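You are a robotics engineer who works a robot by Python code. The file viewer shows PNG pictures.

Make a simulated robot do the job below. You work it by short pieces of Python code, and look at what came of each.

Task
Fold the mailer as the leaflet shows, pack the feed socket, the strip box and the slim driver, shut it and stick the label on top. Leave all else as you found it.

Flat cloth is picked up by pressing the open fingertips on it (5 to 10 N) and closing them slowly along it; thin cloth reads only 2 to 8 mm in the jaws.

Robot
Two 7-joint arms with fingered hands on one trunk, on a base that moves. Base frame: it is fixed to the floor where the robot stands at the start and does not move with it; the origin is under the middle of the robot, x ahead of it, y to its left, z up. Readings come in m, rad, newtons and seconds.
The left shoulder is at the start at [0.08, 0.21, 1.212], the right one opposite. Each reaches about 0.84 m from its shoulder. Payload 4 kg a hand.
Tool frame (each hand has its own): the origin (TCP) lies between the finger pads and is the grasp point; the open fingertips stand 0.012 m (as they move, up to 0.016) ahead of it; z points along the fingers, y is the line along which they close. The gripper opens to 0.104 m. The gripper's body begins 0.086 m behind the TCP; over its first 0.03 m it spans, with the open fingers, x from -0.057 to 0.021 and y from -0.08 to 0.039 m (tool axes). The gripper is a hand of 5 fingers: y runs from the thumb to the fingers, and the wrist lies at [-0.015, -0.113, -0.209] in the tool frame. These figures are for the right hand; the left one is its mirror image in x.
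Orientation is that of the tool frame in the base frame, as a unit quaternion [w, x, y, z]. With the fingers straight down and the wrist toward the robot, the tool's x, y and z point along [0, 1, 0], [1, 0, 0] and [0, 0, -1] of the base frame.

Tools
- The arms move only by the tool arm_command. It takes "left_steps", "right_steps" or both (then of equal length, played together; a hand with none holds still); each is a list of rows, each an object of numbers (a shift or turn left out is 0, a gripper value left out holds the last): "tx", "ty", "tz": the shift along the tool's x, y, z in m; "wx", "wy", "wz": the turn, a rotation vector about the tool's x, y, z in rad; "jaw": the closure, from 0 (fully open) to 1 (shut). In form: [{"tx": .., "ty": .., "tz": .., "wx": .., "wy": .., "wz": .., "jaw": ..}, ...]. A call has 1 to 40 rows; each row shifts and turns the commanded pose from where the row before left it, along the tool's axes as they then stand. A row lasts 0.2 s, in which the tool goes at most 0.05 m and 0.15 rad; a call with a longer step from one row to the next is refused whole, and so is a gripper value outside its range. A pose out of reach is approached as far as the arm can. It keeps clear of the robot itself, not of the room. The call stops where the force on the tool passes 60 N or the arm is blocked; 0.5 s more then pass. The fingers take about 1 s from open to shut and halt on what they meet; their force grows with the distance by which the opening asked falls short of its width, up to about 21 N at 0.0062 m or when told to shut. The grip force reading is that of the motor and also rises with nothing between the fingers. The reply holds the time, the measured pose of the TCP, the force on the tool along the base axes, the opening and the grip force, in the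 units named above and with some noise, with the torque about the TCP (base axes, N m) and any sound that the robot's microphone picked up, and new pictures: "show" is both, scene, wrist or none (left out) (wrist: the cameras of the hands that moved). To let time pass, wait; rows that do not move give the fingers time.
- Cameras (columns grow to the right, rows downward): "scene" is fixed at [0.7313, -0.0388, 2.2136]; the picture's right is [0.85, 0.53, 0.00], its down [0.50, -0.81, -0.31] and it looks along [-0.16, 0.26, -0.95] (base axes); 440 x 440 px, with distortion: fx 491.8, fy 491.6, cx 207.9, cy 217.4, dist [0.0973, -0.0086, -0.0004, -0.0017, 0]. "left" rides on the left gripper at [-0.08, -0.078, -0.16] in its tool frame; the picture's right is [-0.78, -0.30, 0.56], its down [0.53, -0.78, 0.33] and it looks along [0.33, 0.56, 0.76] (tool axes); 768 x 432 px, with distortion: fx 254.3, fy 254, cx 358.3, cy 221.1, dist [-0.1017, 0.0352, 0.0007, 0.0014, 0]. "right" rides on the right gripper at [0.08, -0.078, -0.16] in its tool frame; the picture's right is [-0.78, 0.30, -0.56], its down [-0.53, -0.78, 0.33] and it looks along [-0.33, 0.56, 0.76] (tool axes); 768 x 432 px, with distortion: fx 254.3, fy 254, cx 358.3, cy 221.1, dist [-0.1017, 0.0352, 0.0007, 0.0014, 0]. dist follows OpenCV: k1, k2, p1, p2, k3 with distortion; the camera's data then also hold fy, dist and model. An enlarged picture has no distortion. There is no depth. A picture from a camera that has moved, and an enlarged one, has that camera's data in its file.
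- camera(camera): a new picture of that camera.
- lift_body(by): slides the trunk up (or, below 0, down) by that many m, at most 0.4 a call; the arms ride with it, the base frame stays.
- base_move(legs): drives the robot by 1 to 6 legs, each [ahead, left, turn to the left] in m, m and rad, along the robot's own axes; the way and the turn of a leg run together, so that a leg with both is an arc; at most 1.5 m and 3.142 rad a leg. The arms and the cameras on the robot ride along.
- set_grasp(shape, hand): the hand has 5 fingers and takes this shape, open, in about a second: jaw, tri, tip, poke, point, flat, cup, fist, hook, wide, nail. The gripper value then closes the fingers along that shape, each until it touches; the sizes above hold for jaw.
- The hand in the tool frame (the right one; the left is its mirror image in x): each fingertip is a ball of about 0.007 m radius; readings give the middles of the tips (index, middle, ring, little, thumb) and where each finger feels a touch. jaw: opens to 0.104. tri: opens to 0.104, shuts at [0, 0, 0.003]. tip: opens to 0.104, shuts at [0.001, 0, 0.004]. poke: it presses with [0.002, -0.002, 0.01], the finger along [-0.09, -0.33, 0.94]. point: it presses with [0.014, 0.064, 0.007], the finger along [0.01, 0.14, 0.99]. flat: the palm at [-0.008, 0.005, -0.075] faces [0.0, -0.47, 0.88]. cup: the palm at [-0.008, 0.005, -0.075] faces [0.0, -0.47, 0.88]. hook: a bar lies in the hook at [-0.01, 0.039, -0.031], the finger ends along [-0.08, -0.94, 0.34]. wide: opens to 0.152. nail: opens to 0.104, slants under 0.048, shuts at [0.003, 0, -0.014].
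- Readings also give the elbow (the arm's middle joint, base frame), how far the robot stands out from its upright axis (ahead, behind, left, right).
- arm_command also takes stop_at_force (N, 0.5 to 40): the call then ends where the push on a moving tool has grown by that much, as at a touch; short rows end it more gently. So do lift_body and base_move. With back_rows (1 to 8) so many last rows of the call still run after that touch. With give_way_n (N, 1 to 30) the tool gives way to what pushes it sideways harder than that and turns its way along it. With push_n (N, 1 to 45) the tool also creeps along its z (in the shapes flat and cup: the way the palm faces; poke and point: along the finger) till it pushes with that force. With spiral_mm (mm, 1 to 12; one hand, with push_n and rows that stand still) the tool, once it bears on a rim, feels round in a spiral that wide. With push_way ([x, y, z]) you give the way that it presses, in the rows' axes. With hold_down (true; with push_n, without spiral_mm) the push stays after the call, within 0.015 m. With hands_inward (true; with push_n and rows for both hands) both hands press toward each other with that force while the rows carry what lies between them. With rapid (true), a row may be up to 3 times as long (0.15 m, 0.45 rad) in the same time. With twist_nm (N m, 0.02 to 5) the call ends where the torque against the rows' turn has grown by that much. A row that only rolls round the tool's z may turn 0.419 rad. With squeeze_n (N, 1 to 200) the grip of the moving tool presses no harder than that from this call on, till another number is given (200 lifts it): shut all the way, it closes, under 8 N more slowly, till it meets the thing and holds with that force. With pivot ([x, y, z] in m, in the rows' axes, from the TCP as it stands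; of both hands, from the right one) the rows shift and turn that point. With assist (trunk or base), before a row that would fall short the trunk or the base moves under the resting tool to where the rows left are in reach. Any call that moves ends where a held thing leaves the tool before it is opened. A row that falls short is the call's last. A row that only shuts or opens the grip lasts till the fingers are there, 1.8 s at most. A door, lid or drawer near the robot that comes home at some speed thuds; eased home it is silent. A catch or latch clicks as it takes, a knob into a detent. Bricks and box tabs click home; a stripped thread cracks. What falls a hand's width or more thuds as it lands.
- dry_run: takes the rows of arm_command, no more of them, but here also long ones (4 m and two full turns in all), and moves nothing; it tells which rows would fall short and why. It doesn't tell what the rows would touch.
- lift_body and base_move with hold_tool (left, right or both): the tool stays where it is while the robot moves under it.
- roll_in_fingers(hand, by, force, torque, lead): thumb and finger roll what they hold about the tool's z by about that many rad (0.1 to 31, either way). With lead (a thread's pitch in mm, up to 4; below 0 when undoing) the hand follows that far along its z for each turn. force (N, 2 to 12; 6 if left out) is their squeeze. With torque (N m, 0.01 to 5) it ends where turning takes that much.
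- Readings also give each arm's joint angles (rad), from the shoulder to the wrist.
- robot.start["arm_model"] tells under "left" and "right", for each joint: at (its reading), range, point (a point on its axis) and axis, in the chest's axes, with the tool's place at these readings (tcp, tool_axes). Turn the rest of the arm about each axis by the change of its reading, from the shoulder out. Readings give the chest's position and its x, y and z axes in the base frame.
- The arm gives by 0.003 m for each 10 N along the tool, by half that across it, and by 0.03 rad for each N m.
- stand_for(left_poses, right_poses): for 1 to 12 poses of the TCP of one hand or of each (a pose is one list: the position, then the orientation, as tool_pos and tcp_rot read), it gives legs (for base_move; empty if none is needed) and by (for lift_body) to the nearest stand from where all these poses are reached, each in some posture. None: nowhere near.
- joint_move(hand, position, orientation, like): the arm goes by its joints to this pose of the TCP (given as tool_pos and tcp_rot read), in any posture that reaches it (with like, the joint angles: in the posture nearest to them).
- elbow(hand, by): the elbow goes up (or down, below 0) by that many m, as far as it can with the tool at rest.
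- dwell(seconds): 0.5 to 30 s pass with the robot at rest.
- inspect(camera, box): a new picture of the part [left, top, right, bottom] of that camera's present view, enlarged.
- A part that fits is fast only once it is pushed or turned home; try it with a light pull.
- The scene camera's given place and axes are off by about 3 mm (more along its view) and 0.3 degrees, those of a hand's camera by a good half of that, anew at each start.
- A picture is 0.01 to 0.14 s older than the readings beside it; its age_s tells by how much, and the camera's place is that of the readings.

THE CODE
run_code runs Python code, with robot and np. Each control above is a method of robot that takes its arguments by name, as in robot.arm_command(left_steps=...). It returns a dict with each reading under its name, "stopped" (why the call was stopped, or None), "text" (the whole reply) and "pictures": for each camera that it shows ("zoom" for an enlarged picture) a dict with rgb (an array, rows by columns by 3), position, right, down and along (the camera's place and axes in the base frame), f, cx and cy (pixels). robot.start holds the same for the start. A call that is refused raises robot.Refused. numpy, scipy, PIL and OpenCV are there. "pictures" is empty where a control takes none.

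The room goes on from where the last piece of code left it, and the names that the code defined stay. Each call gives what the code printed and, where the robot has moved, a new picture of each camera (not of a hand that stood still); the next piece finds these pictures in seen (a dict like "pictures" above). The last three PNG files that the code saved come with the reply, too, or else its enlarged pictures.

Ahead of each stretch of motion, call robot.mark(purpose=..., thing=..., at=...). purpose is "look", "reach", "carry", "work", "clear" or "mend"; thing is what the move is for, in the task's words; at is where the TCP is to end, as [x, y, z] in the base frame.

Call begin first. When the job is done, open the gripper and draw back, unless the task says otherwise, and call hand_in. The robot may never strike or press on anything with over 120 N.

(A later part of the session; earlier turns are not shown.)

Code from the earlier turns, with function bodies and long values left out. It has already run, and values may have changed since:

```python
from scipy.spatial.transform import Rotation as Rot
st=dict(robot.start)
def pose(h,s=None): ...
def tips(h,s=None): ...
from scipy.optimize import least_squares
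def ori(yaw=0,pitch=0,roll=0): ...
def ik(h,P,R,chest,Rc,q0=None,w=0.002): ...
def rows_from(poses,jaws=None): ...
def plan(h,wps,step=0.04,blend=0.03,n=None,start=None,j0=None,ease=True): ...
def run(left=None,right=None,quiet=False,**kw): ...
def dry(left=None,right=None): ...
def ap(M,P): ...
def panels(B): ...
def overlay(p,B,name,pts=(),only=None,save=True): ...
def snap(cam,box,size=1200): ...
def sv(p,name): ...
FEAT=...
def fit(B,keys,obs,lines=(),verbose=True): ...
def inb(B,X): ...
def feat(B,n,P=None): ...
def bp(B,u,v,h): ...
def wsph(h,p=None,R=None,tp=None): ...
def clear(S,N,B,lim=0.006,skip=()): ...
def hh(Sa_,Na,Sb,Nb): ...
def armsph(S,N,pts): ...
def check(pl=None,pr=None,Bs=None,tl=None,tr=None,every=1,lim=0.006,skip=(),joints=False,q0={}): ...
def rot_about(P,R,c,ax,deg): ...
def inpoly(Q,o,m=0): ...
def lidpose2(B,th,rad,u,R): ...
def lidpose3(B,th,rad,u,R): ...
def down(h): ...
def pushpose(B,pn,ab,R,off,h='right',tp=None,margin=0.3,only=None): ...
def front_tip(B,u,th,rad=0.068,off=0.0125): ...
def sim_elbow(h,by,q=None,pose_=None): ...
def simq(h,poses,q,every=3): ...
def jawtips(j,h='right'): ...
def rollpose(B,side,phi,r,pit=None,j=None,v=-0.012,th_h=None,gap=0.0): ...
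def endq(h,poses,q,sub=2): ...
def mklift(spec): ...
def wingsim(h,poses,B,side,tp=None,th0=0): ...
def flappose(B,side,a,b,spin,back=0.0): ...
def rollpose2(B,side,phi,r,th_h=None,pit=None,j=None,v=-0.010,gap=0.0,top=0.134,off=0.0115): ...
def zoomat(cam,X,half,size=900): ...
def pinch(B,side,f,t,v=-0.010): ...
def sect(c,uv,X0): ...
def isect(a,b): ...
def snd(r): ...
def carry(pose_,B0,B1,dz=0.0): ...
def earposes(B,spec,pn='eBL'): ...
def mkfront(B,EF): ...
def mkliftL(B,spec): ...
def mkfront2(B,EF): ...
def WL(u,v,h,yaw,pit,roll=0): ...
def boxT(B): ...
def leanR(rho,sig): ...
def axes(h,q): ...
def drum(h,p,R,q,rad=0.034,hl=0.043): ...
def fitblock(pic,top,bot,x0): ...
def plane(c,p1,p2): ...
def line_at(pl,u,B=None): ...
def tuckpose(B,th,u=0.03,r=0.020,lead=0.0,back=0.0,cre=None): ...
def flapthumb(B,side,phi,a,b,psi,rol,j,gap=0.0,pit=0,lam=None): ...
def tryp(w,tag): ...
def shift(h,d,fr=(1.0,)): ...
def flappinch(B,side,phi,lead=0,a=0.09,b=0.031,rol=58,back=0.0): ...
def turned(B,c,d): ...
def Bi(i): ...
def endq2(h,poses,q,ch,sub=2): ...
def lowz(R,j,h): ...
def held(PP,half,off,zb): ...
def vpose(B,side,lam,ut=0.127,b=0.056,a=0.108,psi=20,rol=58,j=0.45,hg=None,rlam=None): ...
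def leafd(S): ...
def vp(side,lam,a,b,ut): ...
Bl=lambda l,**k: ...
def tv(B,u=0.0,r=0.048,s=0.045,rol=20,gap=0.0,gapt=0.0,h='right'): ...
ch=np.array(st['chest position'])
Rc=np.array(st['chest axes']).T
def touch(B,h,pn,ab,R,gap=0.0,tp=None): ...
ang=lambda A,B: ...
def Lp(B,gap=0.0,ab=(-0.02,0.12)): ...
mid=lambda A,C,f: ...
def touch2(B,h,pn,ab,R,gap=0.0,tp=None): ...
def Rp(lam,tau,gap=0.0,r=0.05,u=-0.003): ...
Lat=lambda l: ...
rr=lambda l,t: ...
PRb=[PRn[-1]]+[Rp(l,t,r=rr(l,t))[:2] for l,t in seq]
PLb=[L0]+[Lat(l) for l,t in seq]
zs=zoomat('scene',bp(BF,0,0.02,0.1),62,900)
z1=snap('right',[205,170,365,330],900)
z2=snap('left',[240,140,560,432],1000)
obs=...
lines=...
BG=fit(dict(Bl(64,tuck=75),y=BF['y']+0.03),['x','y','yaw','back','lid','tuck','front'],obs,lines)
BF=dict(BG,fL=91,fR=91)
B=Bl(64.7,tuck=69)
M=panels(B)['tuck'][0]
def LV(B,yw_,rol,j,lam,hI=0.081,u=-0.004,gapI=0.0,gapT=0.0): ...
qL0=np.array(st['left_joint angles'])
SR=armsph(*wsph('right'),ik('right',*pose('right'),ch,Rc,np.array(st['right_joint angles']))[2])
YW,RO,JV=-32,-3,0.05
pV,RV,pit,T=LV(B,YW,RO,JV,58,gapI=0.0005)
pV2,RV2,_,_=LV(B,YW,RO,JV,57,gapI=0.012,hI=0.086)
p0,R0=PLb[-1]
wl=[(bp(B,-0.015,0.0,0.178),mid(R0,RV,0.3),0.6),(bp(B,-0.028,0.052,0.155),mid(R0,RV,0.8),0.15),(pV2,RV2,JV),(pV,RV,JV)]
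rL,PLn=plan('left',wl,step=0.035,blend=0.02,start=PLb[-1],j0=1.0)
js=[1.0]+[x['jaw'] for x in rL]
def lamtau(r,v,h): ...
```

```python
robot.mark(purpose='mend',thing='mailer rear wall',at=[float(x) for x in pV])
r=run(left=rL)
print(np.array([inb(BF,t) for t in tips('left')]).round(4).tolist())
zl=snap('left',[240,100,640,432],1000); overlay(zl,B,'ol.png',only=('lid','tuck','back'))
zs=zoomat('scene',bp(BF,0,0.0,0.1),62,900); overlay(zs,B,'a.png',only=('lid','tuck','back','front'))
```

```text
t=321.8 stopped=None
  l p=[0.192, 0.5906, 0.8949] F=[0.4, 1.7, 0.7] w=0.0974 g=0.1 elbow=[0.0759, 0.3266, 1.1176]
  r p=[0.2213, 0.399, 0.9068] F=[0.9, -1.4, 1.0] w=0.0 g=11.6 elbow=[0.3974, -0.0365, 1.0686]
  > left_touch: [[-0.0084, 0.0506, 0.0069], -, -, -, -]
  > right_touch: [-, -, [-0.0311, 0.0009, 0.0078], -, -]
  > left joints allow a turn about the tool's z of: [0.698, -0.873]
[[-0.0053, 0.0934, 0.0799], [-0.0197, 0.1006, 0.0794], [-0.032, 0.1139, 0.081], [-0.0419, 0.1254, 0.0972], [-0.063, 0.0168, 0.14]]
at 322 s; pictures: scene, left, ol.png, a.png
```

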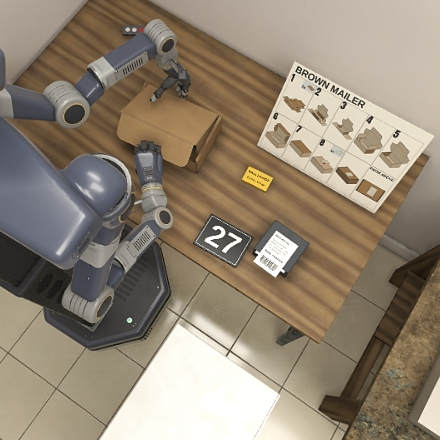

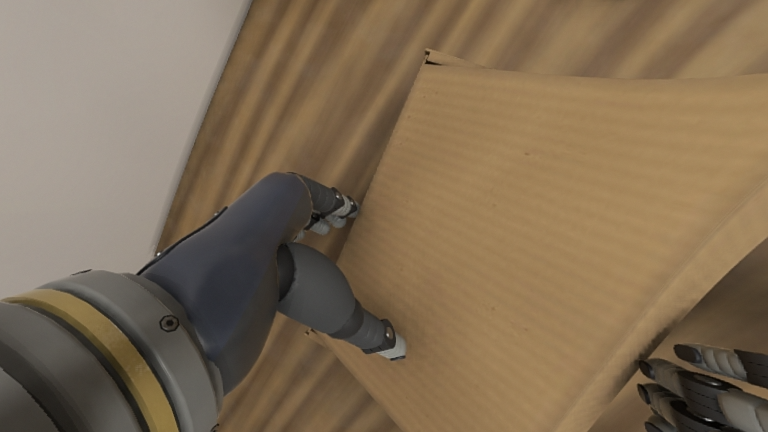

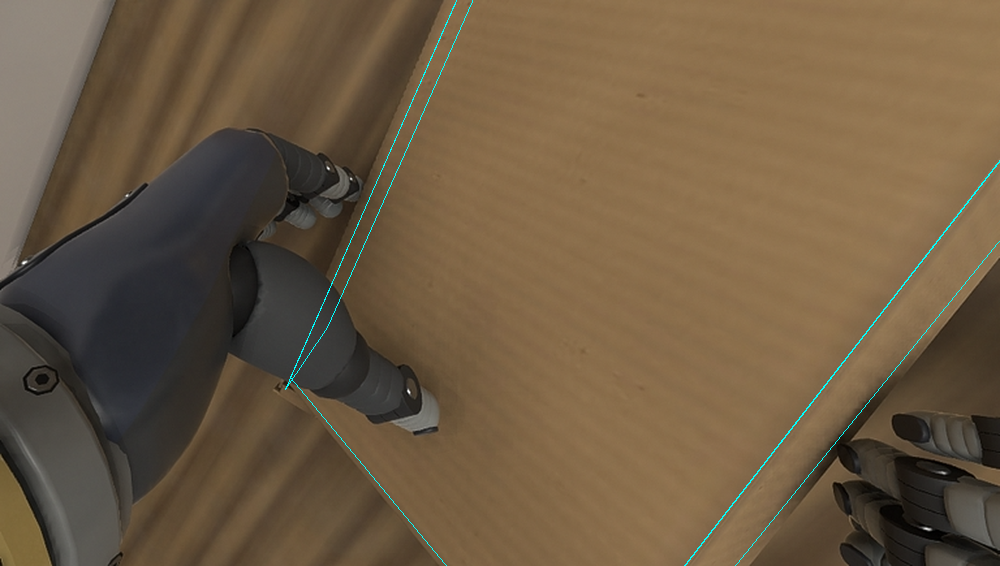

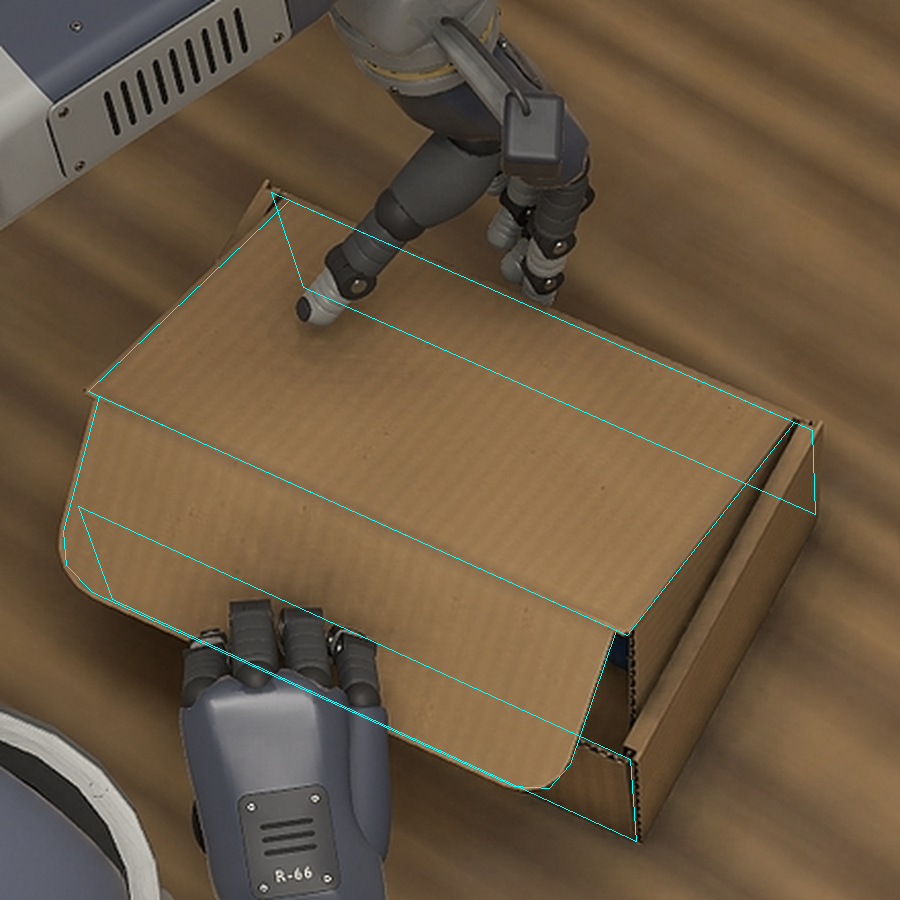

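```python
cR=PRb[-1]; ringT=np.array(st['right_fingertips'][2]); X0=cR[0]+cR[1]@ringT
off=X0-tips('right')[2]; print('cmd-meas',off, inb(BF,X0))
ux=boxT(BF)[:3,0]; u0=inb(BF,X0)[0]
def Rring(v,h,d):
    R=Rot.from_rotvec(ux*np.radians(d)).as_matrix()@cR[1]; return bp(BF,u0,v,h)-R@ringT,R
path=[(-0.114,0.1275,1),(-0.106,0.128,3),(-0.098,0.127,5),(-0.091,0.125,6.5),(-0.086,0.123,7.5),(-0.0835,0.1215,8)]
PRc=[cR]+[Rring(*x) for x in path]
S_=[(64.7,69),(63,75),(61,85),(60,95),(59,103),(59,108),(59,110)]
qb=check(pr=PRc,Bs=lambda i:Bl(S_[i][0],tuck=S_[i][1]),lim=0.005,joints=True,skip=('fL','fR','eBL','eBR'),every=2)
rR=rows_from(PRc,None)
robot.mark(purpose='work',thing='mailer lid tuck',at=[float(x) for x in PRc[-1][0]])
r=run(right=rR)
B1=Bl(59,tuck=110)
zs=zoomat('scene',bp(BF,0,0.0,0.1),62,900); overlay(zs,B1,'a.png',only=('lid','tuck','back','front'))
z1=snap('right',[205,170,365,330],900); overlay(z1,B1,'b.png',only=('lid','tuck','front'))
for h in('left','right'): print(np.array([inb(BF,t) for t in tips(h)]).round(4).tolist())
```

```text
cmd-meas [-0.0001  0.0012  0.0004] [-0.0041 -0.1173  0.1267]
0 thumbtip-ring 123  | L: back/idxtip(out)2   | R: tuck/midtip(out)3 tuck/ring(out)5 tuck/ringtip(out)-1 tuck/littip(out)3  [-0.14 -0.54  0.11  1.58  2.2  -0.88 -2.27]
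2 thumbtip-ring 113  | L: back/idxtip(out)2   | R: tuck/ring(out)4 tuck/ringtip(out)1 tuck/littip(out)3  [-0.12 -0.5   0.1   1.53  2.23 -0.92 -2.33]
4 thumbtip-mid 100  | L: back/idxtip(out)2 lid/thumbtip(out)2   | R: tuck/ring(out)1 tuck/ringtip(out)1 tuck/lit(out)4 tuck/littip(out)2  [-0.1  -0.43  0.1   1.45  2.25 -0.98 -2.4 ]
6 thumbtip-mid 94  | L: back/idxtip(out)2 lid/thumbtip(out)2   | R: tuck/mid(out)3 tuck/midtip(out)3 tuck/ring(out)-2 tuck/ringtip(out)-2 tuck/lit(out)0 tuck/littip(out)-0  [-0.09 -0.39  0.09  1.4   2.27 -1.01 -2.43]
t=323.5 stopped=None
  l p=[0.1925, 0.5925, 0.8954] F=[-1.2, 3.8, -0.5] w=0.0961 g=0.1 elbow=[0.0762, 0.3275, 1.1178]
  r p=[0.2187, 0.4304, 0.8994] F=[0.5, -4.7, 2.5] w=0.0 g=12.2 elbow=[0.3855, -0.001, 1.0445]
  > left_touch: [[-0.0075, 0.0559, 0.0048], -, -, -, -]
  > right_touch: [-, -, [-0.03, -0.0037, 0.0069], -, -]
  > right joints allow a turn about the tool's z of: [1.222, -1.92]
[[-0.0028, 0.0972, 0.0807], [-0.019, 0.1027, 0.0802], [-0.0313, 0.116, 0.0819], [-0.0414, 0.1273, 0.098], [-0.0623, 0.0184, 0.1402]]
[[-0.032, -0.1037, 0.1185], [-0.0176, -0.0947, 0.1177], [-0.0018, -0.09, 0.1188], [0.014, -0.0857, 0.1293], [-0.0246, -0.1032, 0.1138]]
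at 323 s; pictures: scene, right, a.png, b.png
```

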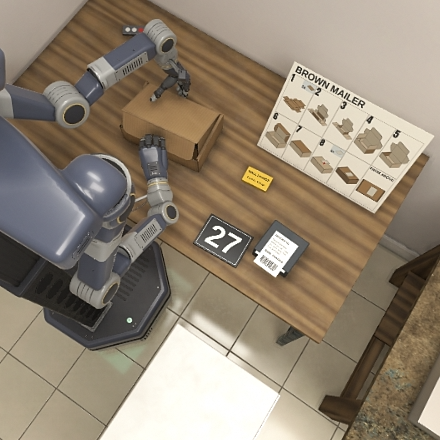

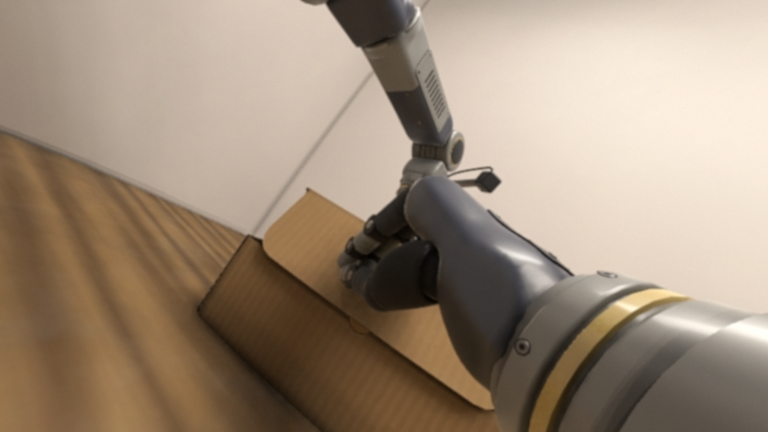

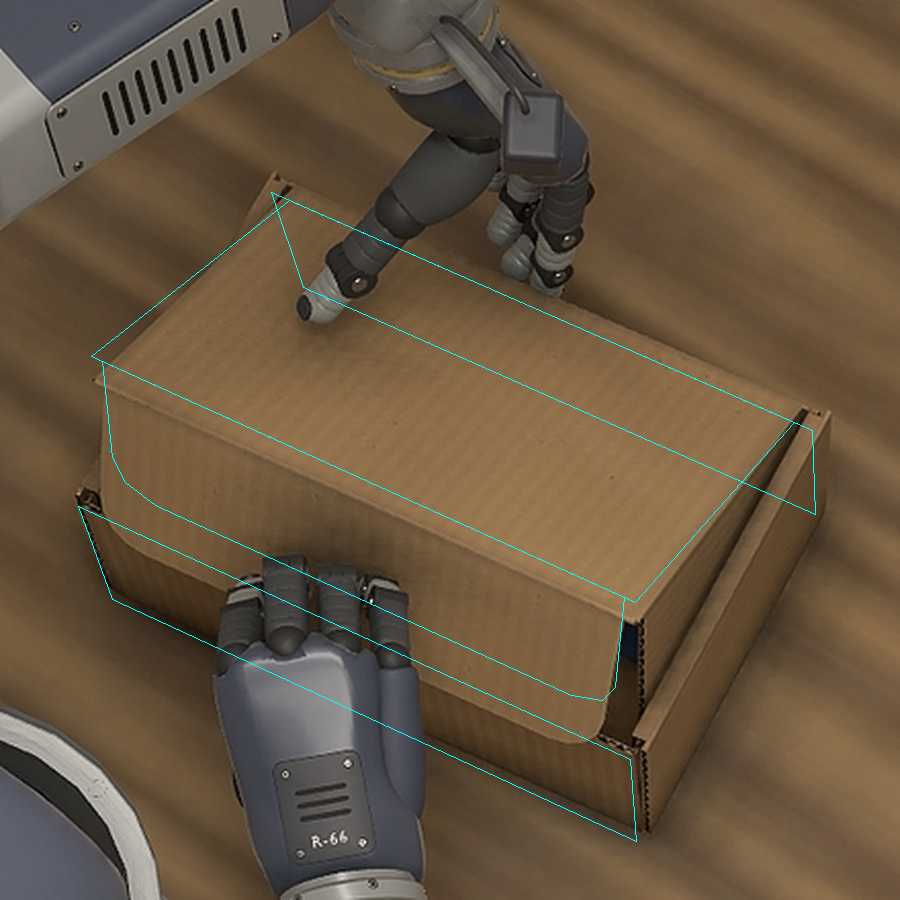

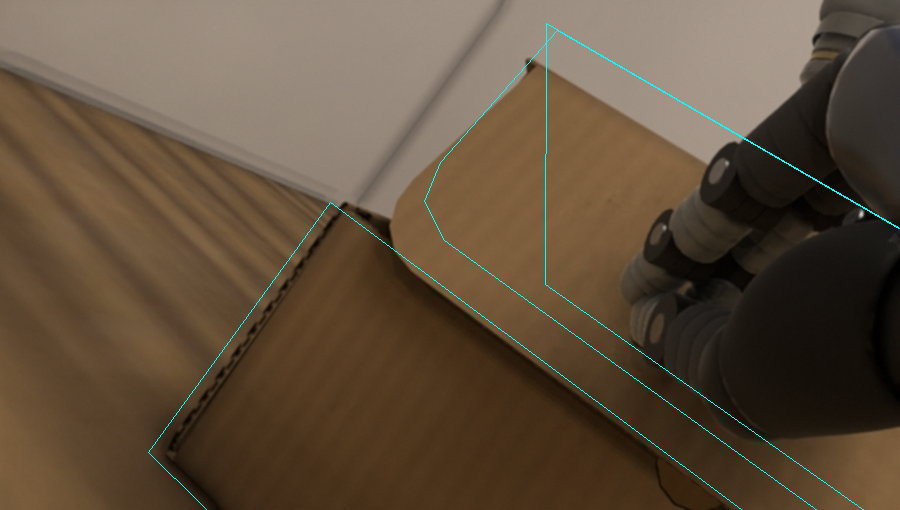

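```python
obs=[(zs,'lidL.m',97,379),(zs,'lidR.m',639,622),(zs,'hingeR.m',806,411),(zs,'frontR.m',643,746),(zs,'frontL.m',79,491),(zs,'baseFR.o',650,831),
     (z1,'lidL.m',530,62),(z1,'frontL.m',346,204),(z1,'baseFL.o',170,458)]
lines=[(zs,'tuckL.o','tuckR.o',160,560),(zs,'tuckL.o','tuckR.o',520,725),(z1,'tuckL.o','tuckR.o',480,318),(z1,'tuckL.o','tuckR.o',720,490)]
BG=fit(Bl(64,tuck=95),['x','y','yaw','back','lid','tuck','front'],obs,lines)
BGt=fit(Bl(64,tuck=95),['x','y','yaw','back','lid','tuck','front','tilt'],obs,lines)
print('lam',BG['lid']+BG['back']-90)
for n in('tuckL','tuckR','lidL','hingeL','frontL'): print(n,inb(BG,feat(BG,n+'.m')))
for h in('left','right'): print(np.array([inb(BG,t) for t in tips(h)]).round(4).tolist(),clear(*wsph(h),BG,0.012))
print('R tips on tuck',ap(np.linalg.inv(panels(BG)['tuck'][0]),tips('right')).round(4).tolist())
z2=snap('right',[310,290,400,360],900); sv(z2,'c.png')
overlay(zs,BG,'a.png',only=('lid','tuck','back','front')); overlay(z1,BG,'b.png',only=('lid','tuck','front'))
```

```text
{'x': 0.2338, 'y': 0.545, 'yaw': 5.3343, 'back': 96.9463, 'lid': 57.3884, 'tuck': 94.1891, 'front': 89.7703} res mm [ 1.  -1.2 -0.  -0.5 -0.7  0.  -0.6  0.2  4.6  1.1 -0.5 -0.7 -0.6 -2.7  0.7  2.  -0.3  1.   0.   0.3  0.1  1.6]
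{'x': 0.2339, 'y': 0.544, 'yaw': 5.4711, 'back': 97.2212, 'lid': 57.6906, 'tuck': 94.2103, 'front': 88.9152, 'tilt': -0.9612} res mm [ 1.4 -1.   0.5 -0.9 -0.7  0.4 -0.6  0.2  4.   1.4 -0.7 -0.6 -0.6 -2.2  1.1  0.6 -0.3 -0.1  0.3  0.2  0.3  1.7]
lam 64.33466842112182
tuckL [-0.098  -0.103   0.0857]
tuckR [ 0.098  -0.103   0.0857]
lidL [-0.122 -0.072  0.16 ]
hingeL [-0.122   0.0785  0.0877]
frontL [-0.1305 -0.0902  0.086 ]
[[-0.0045, 0.0886, 0.0807], [-0.0207, 0.0941, 0.0802], [-0.033, 0.1073, 0.0819], [-0.0431, 0.1187, 0.098], [-0.0639, 0.0097, 0.1402]] back/idx(out)10 back/idxtip(out)-1 back/midtip(out)5 lid/idx(out)11 lid/idxtip(in)5 lid/midtip(in)10 lid/thumbtip(out)8
[[-0.0335, -0.1123, 0.1185], [-0.0191, -0.1033, 0.1177], [-0.0032, -0.0986, 0.1188], [0.0125, -0.0943, 0.1293], [-0.0261, -0.1118, 0.1138]] tuck/idxtip(out)12 tuck/mid(out)3 tuck/midtip(out)3 tuck/ring(out)-1 tuck/ringtip(out)-1 tuck/lit(out)2 tuck/littip(out)-1 tuck/thumbtip(out)10
R tips on tuck [[-0.0335, 0.052, -0.0222], [-0.0191, 0.0494, -0.0135], [-0.0032, 0.0466, -0.0095], [0.0125, 0.0353, -0.0094], [-0.0261, 0.0561, -0.02]]
at 323 s; pictures: c.png, a.png, b.png
```

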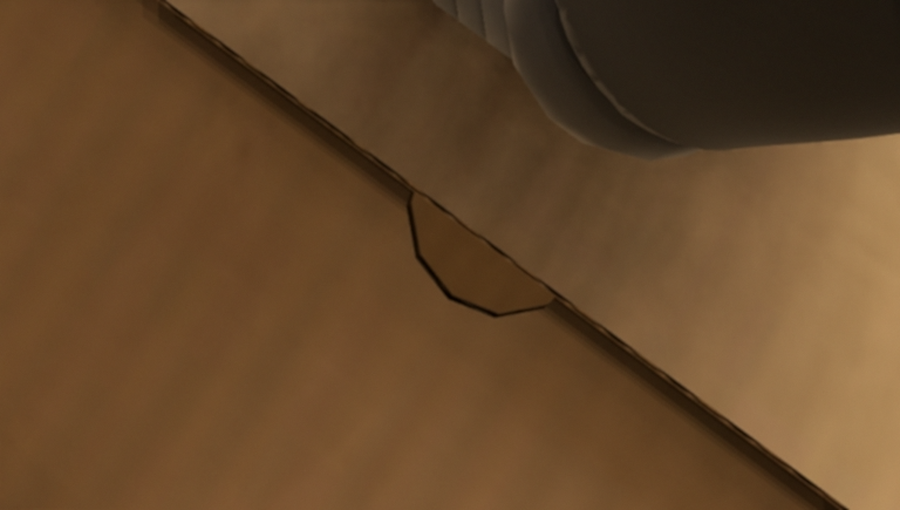

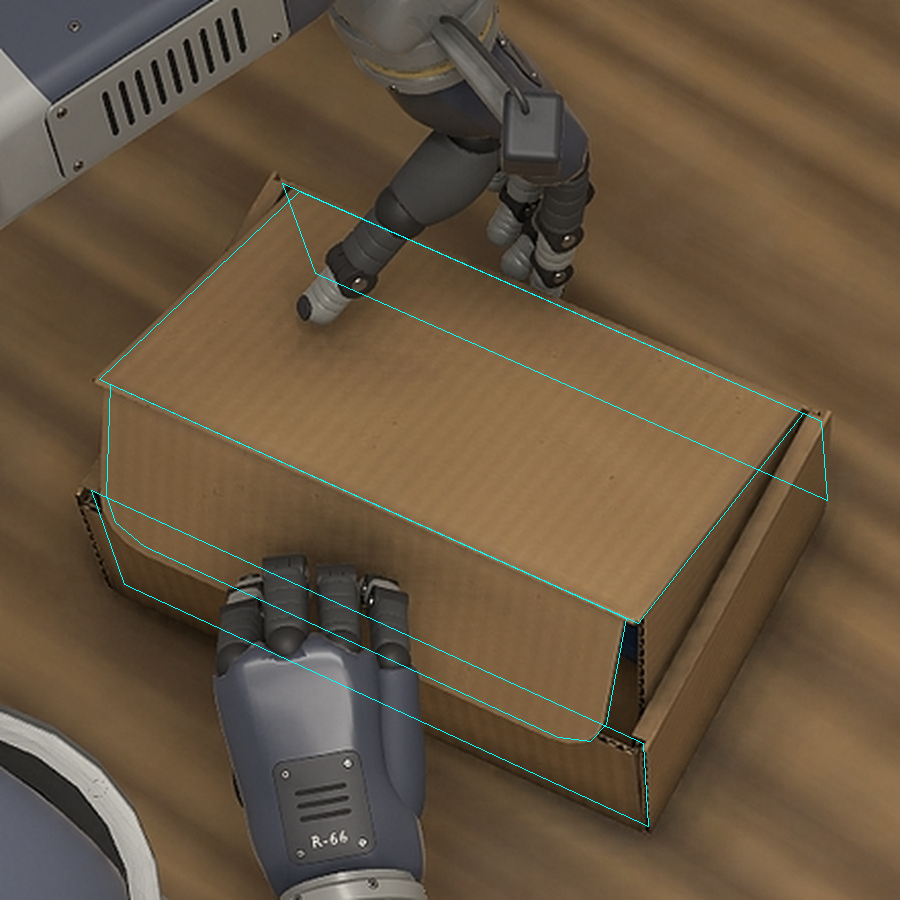

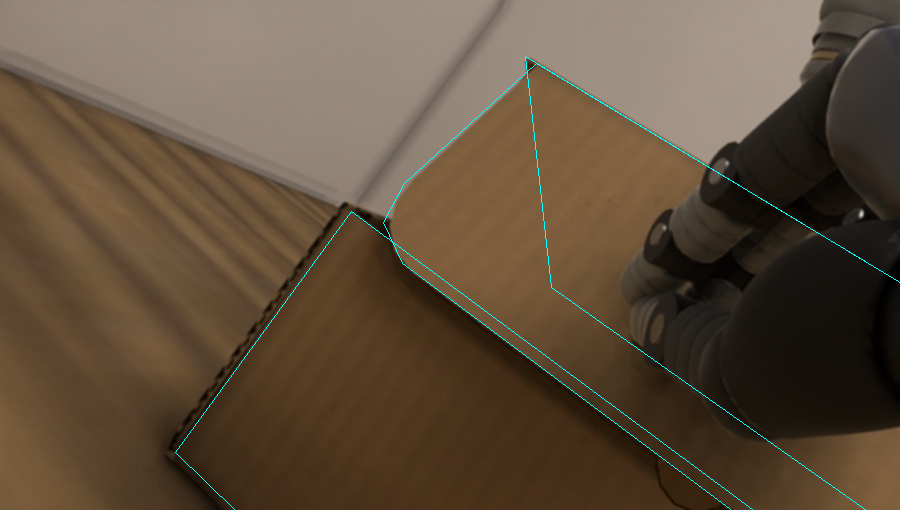

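```python
BF=dict(BG,fL=91,fR=91)
cR=PRc[-1]; Rb=boxT(BF)[:3,:3]
ds=[(0.0015,0.005),(0.004,0.012),(0.006,0.017)]
PRd=[cR]+[(cR[0]+Rb@np.array([0,a,b]),cR[1]) for a,b in ds]
robot.mark(purpose='work',thing='mailer lid tuck',at=[float(x) for x in PRd[-1][0]])
r=run(right=rows_from(PRd,None))
B1=Bl(59.5,tuck=97)
zs=zoomat('scene',bp(BF,0,0.0,0.1),62,900); overlay(zs,B1,'a.png',only=('lid','tuck','back','front'))
z1=snap('right',[205,170,365,330],900); overlay(z1,B1,'b.png',only=('lid','tuck','front'))
for h in('left','right'): print(np.array([inb(BF,t) for t in tips(h)]).round(4).tolist())
```

```text
t=324.5 stopped=None
  l p=[0.1918, 0.5926, 0.895] F=[0.0, 5.1, -0.5] w=0.0978 g=0.0 elbow=[0.077, 0.33, 1.1186]
  r p=[0.2174, 0.4384, 0.9159] F=[1.1, -4.5, 0.1] w=0.0 g=12.3 elbow=[0.3875, -0.0038, 1.0469]
  > left_touch: [[-0.0094, 0.0544, 0.0056], -, -, -, [-0.0011, -0.0572, 0.0089]]
  > right_touch: [-, -, [-0.03, -0.0034, 0.0062], -, -]
  > right joints allow a turn about the tool's z of: [1.222, -1.92]
[[-0.0059, 0.0871, 0.0804], [-0.0215, 0.0944, 0.0799], [-0.0338, 0.1076, 0.0816], [-0.0441, 0.119, 0.097], [-0.0645, 0.0098, 0.1397]]
[[-0.034, -0.1043, 0.135], [-0.0197, -0.0952, 0.1342], [-0.0036, -0.09, 0.1346], [0.0119, -0.086, 0.1457], [-0.0266, -0.1038, 0.1303]]
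at 325 s; pictures: scene, right, a.png, b.png
```

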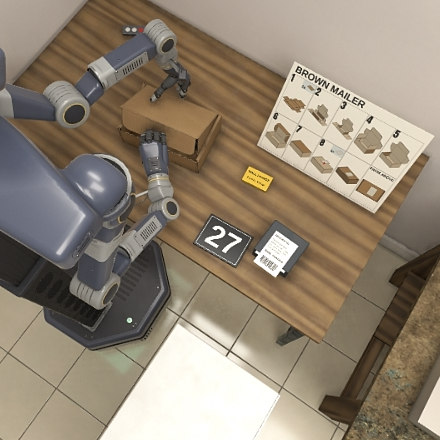

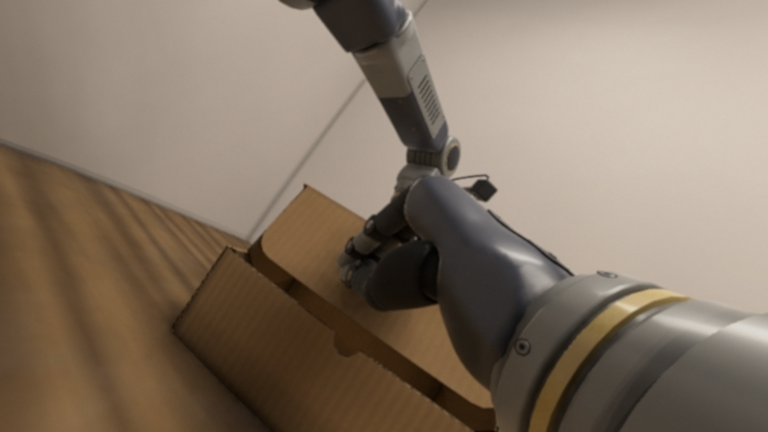

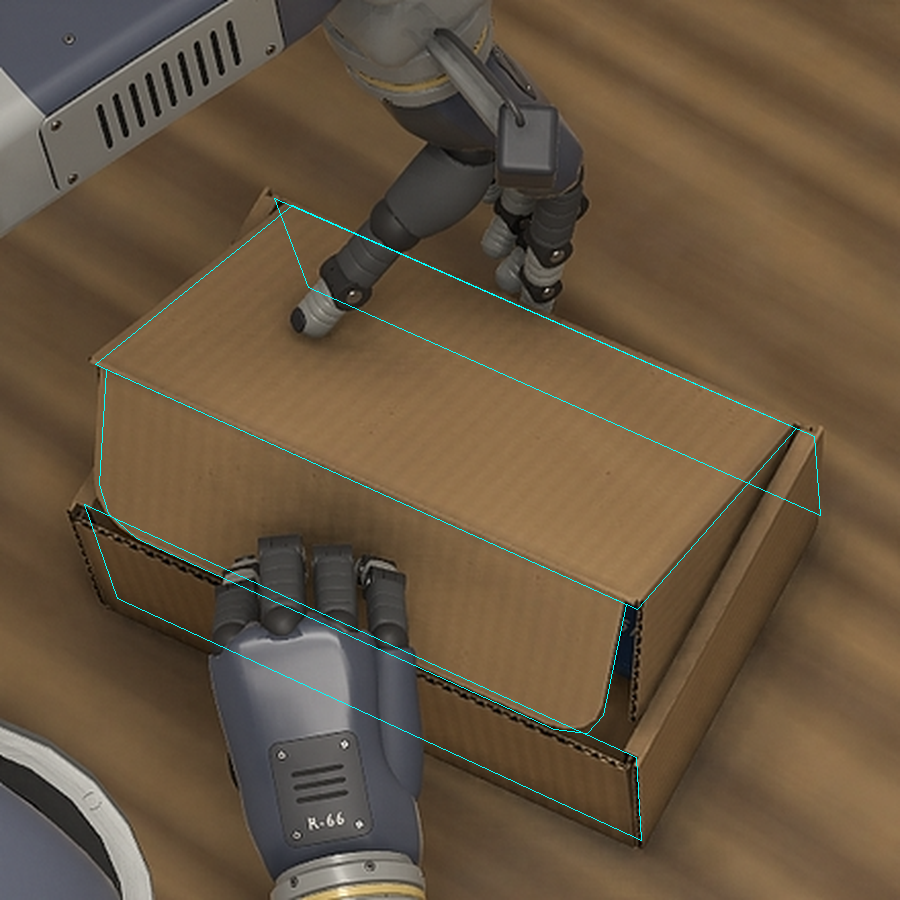

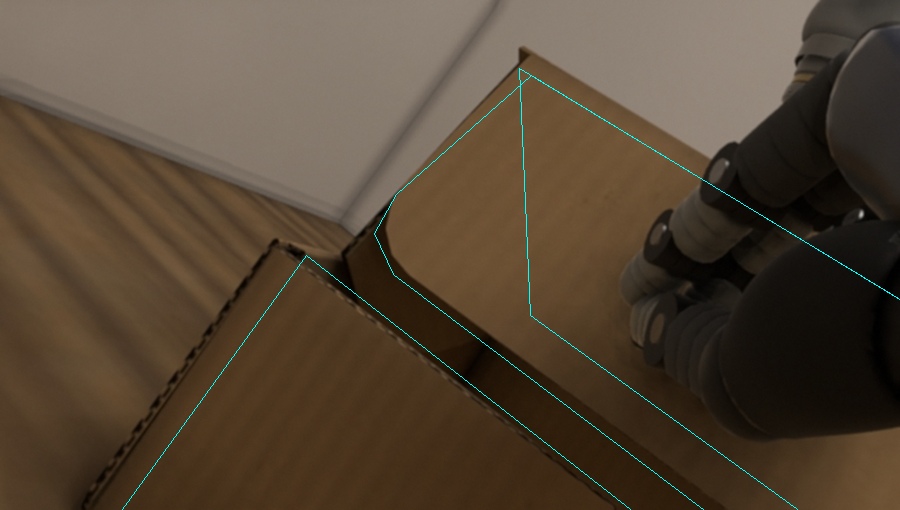

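```python
obs=[(zs,'lidL.m',91,359),(zs,'lidR.m',637,604),(zs,'hingeR.m',798,427),(zs,'frontR.m',632,764),(zs,'frontL.m',72,513),(zs,'baseFR.o',640,847),(zs,'baseFL.o',106,606),
     (z1,'lidL.m',522,48),(z1,'frontL.m',275,242)]
lines=[(zs,'tuckL.o','tuckR.o',160,548),(zs,'tuckL.o','tuckR.o',520,712),(z1,'tuckL.o','tuckR.o',480,333),(z1,'tuckL.o','tuckR.o',700,492),(z1,'frontL.m','baseFL.m',90,495),(z1,'frontL.m','frontR.m',600,492)]
BG=fit(Bl(59,tuck=98),['x','y','yaw','back','lid','tuck','front'],obs,lines)
BGt=fit(Bl(59,tuck=98),['x','y','yaw','back','lid','tuck','front','tilt'],obs,lines)
print('lam',BG['lid']+BG['back']-90)
for n in('tuckL','tuckR','lidL','hingeL','frontL'): print(n,inb(BG,feat(BG,n+'.m')))
for h in('left','right'): print(np.array([inb(BG,t) for t in tips(h)]).round(4).tolist(),clear(*wsph(h),BG,0.012))
print('R tips on tuck',ap(np.linalg.inv(panels(BG)['tuck'][0]),tips('right')).round(4).tolist())
z3=zoomat('scene',bp(BF,0.11,-0.08,0.1),22,900); overlay(z3,BG,'c.png',only=('tuck','front')); sv(z3,'d.png')
```

```text
{'x': 0.2318, 'y': 0.5412, 'yaw': 5.7406, 'back': 96.4852, 'lid': 51.8767, 'tuck': 100.9638, 'front': 89.7284} res mm [-1.3  0.1 -1.2 -0.9 -3.8 -0.4 -1.8  0.2  0.8  0.8 -2.   0.   1.9  1.1 -0.2  2.2  4.3  2.2  0.3 -0.4 -0.8  0.3 -5.2  0.2]
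{'x': 0.2319, 'y': 0.5407, 'yaw': 5.8124, 'back': 96.7968, 'lid': 52.1008, 'tuck': 100.7736, 'front': 88.8007, 'tilt': -0.8402} res mm [-0.8  0.  -0.7 -1.3 -3.7 -0.  -1.9  0.2  0.4  0.9 -2.1 -0.   1.4  1.2 -0.1  2.9  4.7  1.1  0.4 -0.4 -0.7  0.5 -4.9 -0.9]
lam 58.36184730189265
tuckL [-0.098  -0.0929  0.1007]
tuckR [ 0.098  -0.0929  0.1007]
lidL [-0.122  -0.0628  0.1753]
hingeL [-0.122   0.0794  0.0877]
frontL [-0.1305 -0.0903  0.086 ]
[[-0.0029, 0.0907, 0.0804], [-0.0185, 0.0981, 0.0799], [-0.0307, 0.1114, 0.0816], [-0.0408, 0.1228, 0.097], [-0.0621, 0.0138, 0.1397]] back/idx(out)11 back/idxtip(out)1 back/midtip(out)8 lid/idxtip(in)6 lid/thumbtip(out)1
[[-0.0324, -0.1005, 0.135], [-0.018, -0.0915, 0.1342], [-0.0019, -0.0864, 0.1346], [0.0137, -0.0825, 0.1457], [-0.025, -0.1, 0.1303]] tuck/idxtip(out)10 tuck/mid(out)1 tuck/midtip(out)1 tuck/ring(out)-4 tuck/ringtip(out)-4 tuck/lit(out)-0 tuck/littip(out)-3 tuck/thumbtip(out)8
R tips on tuck [[-0.0324, 0.0496, -0.0207], [-0.018, 0.0472, -0.012], [-0.0019, 0.0449, -0.0074], [0.0137, 0.0332, -0.0077], [-0.025, 0.0538, -0.0186]]
at 325 s; pictures: c.png, d.png
```

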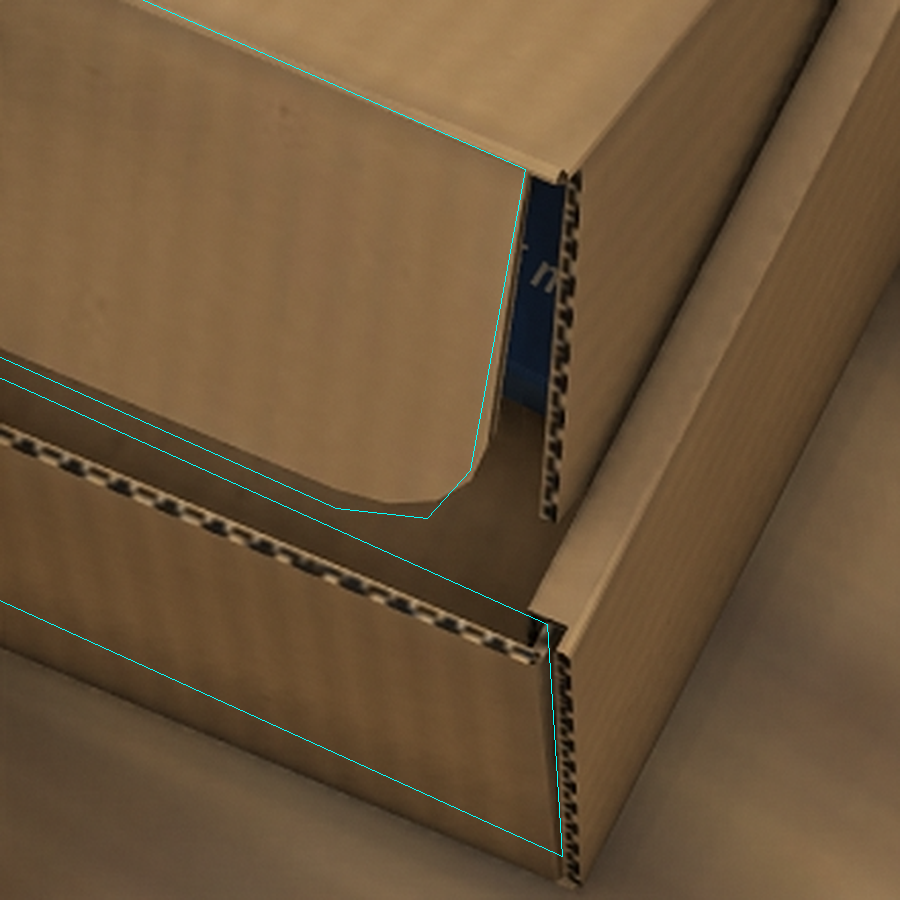

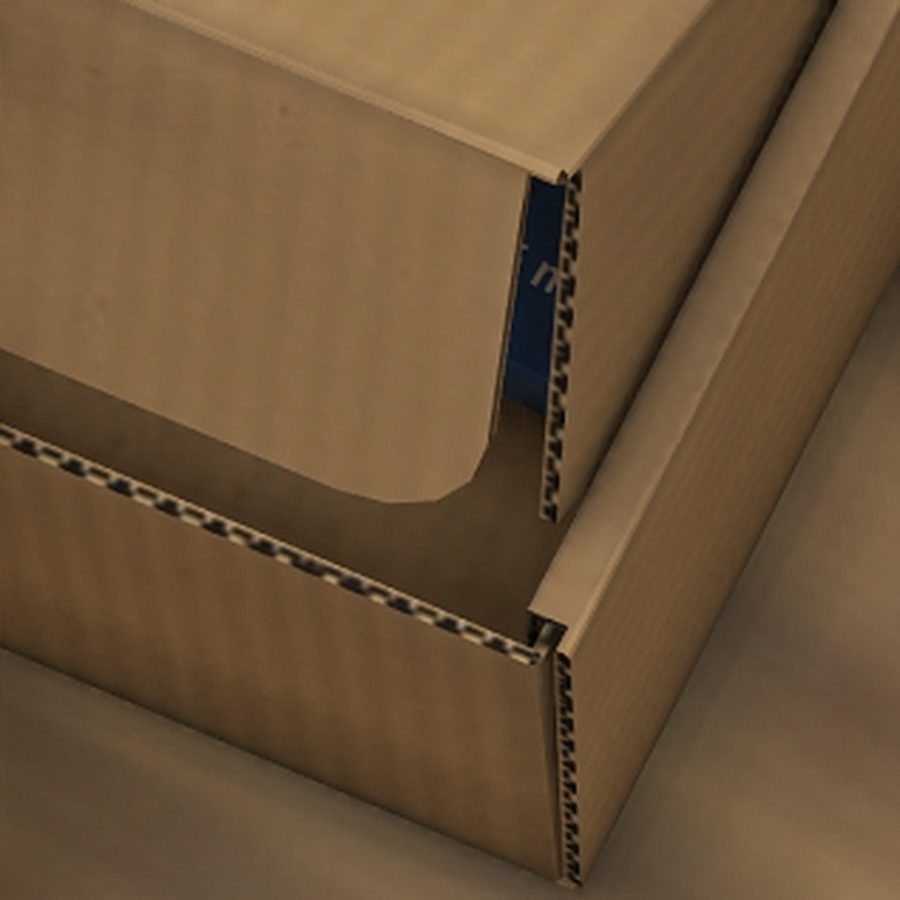

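```python
BF=dict(BG,fL=91,fR=91); Rb=boxT(BF)[:3,:3]; ux=Rb[:,0]
hc=feat(BF,('lid',(0,0,-0.0015)))
cL=PLn[-1]; cR=PRd[-1]
def Rfollow(p,R,d):
    X=p+R@ringT; return rot_about(X,R,hc,ux,d)[0]-R@ringT,R
def Lturn(c,d):
    I=c[0]+c[1]@jawtips(JV,'left')[0]; return rot_about(c[0],c[1],I,ux,d)
p1=cR[0]+Rb@np.array([0,0.0045,-0.001]); p2=cR[0]+Rb@np.array([0,0.009,-0.002])
PRe=[cR,(p1,cR[1]),(p2,cR[1]),Rfollow(p2,cR[1],2.3)]
PLe=[cL,cL,cL,Lturn(cL,2.1)]
robot.mark(purpose='work',thing='mailer lid tuck',at=[float(x) for x in PRe[-1][0]])
r=run(left=rows_from(PLe,None),right=rows_from(PRe,None))
B1=Bl(60.7,tuck=111)
zs=zoomat('scene',bp(BF,0,0.0,0.1),62,900); sv(zs,'a.png')
z1=snap('right',[205,170,365,330],900); overlay(z1,B1,'b.png',only=('lid','tuck','front'))
z3=zoomat('scene',bp(BF,0.11,-0.08,0.1),22,900); overlay(z3,B1,'c.png',only=('tuck','front'))
for h in('left','right'): print(np.array([inb(BF,t) for t in tips(h)]).round(4).tolist())
```

```text
t=326.1 stopped=None
  l p=[0.1912, 0.5913, 0.8951] F=[-0.9, 4.5, -0.4] w=0.0973 g=0.1 elbow=[0.0747, 0.3176, 1.1081]
  r p=[0.2168, 0.4444, 0.9095] F=[0.7, -5.0, 2.1] w=0.0 g=12.0 elbow=[0.3825, 0.0067, 1.0396]
  > left_touch: [[-0.0072, 0.0516, 0.006], -, -, -, [-0.0009, -0.0569, 0.0097]]
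  > right_touch: [-, -, [-0.0306, 0.0028, 0.004], [-0.0447, 0.0043, -0.0057], -]
  > left joints allow a turn about the tool's z of: [0.698, -1.047]
  > right joints allow a turn about the tool's z of: [1.222, -1.92]
[[-0.005, 0.0884, 0.0827], [-0.0189, 0.0978, 0.0815], [-0.031, 0.1111, 0.0836], [-0.0411, 0.1221, 0.0994], [-0.0631, 0.0118, 0.1383]]
[[-0.0324, -0.0944, 0.1286], [-0.0179, -0.0855, 0.1278], [-0.0025, -0.08, 0.1296], [0.0138, -0.0781, 0.1388], [-0.025, -0.094, 0.1239]]
at 326 s; pictures: scene, right, a.png, b.png, c.png
```

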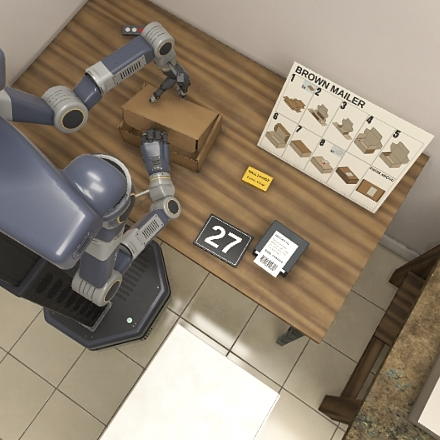

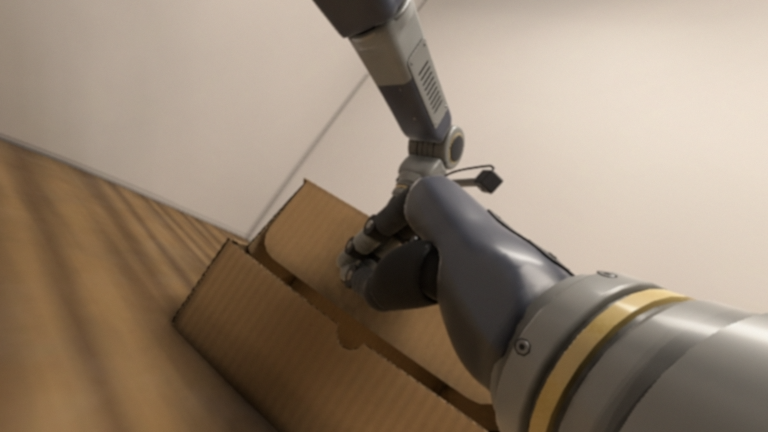

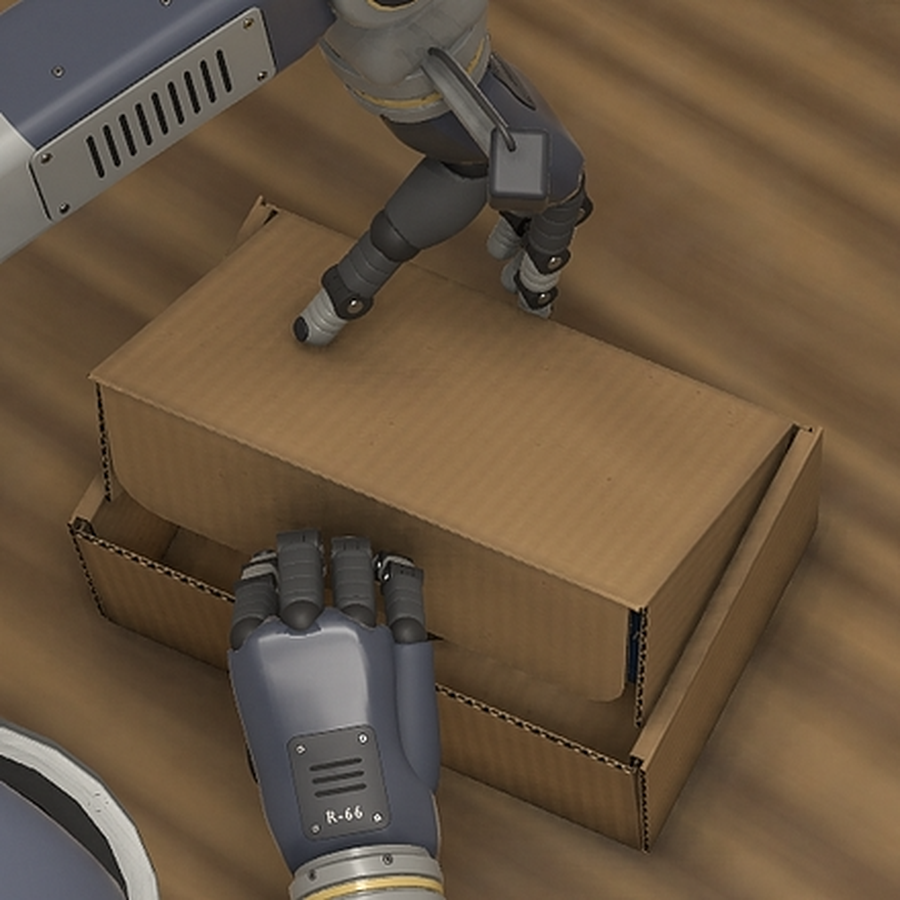

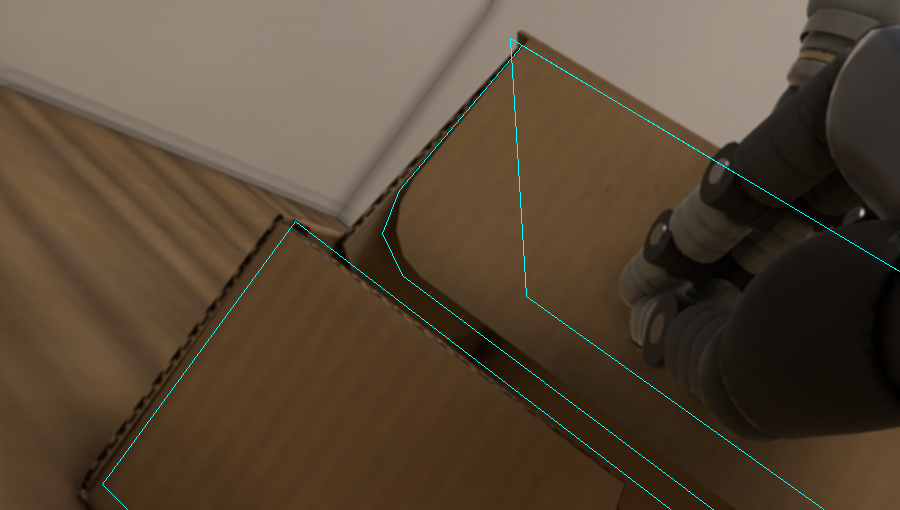

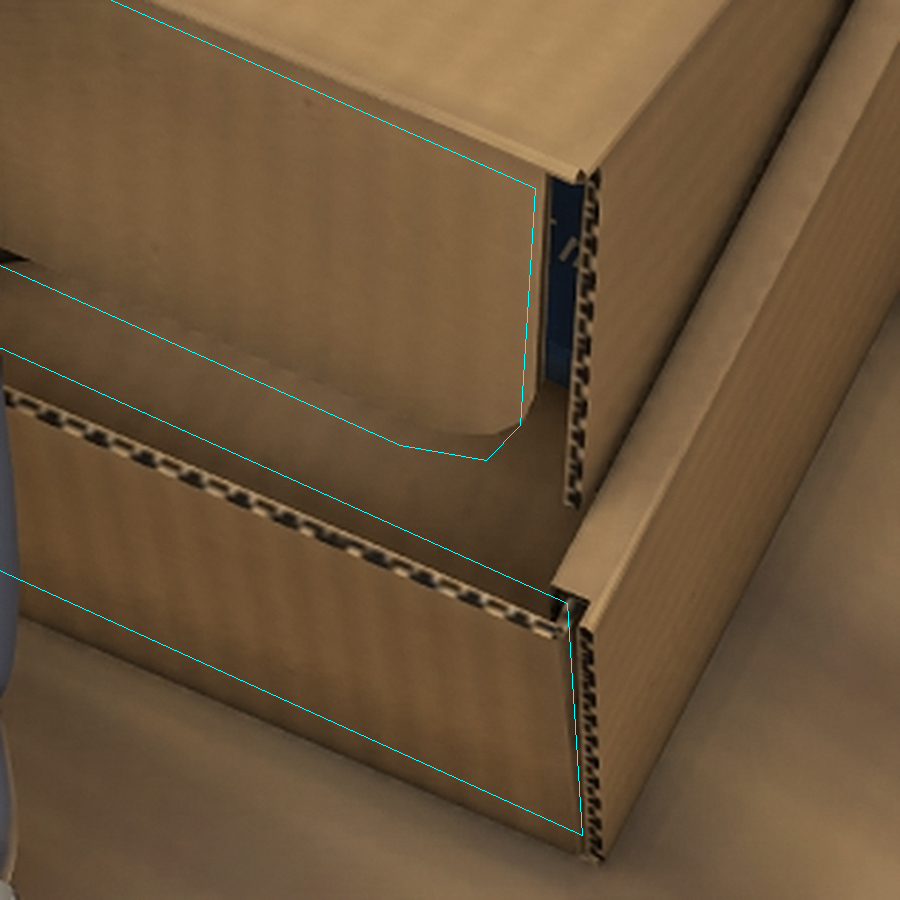

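```python
cL=PLe[-1]; cR=PRe[-1]
ds=[2,5,8]
PRf=[cR]+[(lambda t:(t[0]+Rb@np.array([0,-0.002*d/8,0]),t[1]))(Rfollow(cR[0],cR[1],d)) for d in ds]
PLf=[cL]+[(lambda t:(t[0]+[0,0,-0.003*d/8],t[1]))(Lturn(cL,d*0.85)) for d in ds]
robot.mark(purpose='work',thing='mailer lid',at=[float(x) for x in PRf[-1][0]])
r=run(left=rows_from(PLf,None),right=rows_from(PRf,None))
zs=zoomat('scene',bp(BF,0,0.0,0.1),62,900); sv(zs,'a.png')
z1=snap('right',[160,170,360,360],900); sv(z1,'b.png')
for h in('left','right'): print(np.array([inb(BF,t) for t in tips(h)]).round(4).tolist())
```

```text
t=327.2 stopped=None
  l p=[0.1931, 0.5861, 0.8882] F=[-0.4, 3.4, 2.1] w=0.0968 g=0.1 elbow=[0.0725, 0.2916, 1.089]
  r p=[0.2196, 0.439, 0.8865] F=[0.6, -4.3, -0.1] w=0.0 g=12.0 elbow=[0.3882, 0.0121, 1.0404]
  > left_touch: [-, -, -, -, [-0.0012, -0.0573, 0.0078]]
  > right_touch: [-, -, [-0.032, 0.0057, 0.0026], [-0.045, 0.0036, -0.0057], -]
  > left joints allow a turn about the tool's z of: [1.047, -1.222]
  > right joints allow a turn about the tool's z of: [1.222, -1.745]
[[-0.0006, 0.0894, 0.0786], [-0.0177, 0.0957, 0.0796], [-0.0299, 0.1087, 0.0833], [-0.04, 0.1178, 0.1002], [-0.0628, 0.0037, 0.127]]
[[-0.0301, -0.1001, 0.1056], [-0.0157, -0.0912, 0.1048], [-0.0002, -0.0857, 0.1066], [0.0161, -0.0839, 0.1159], [-0.0227, -0.0996, 0.1009]]
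at 327 s; pictures: scene, right, left, a.png, b.png
```

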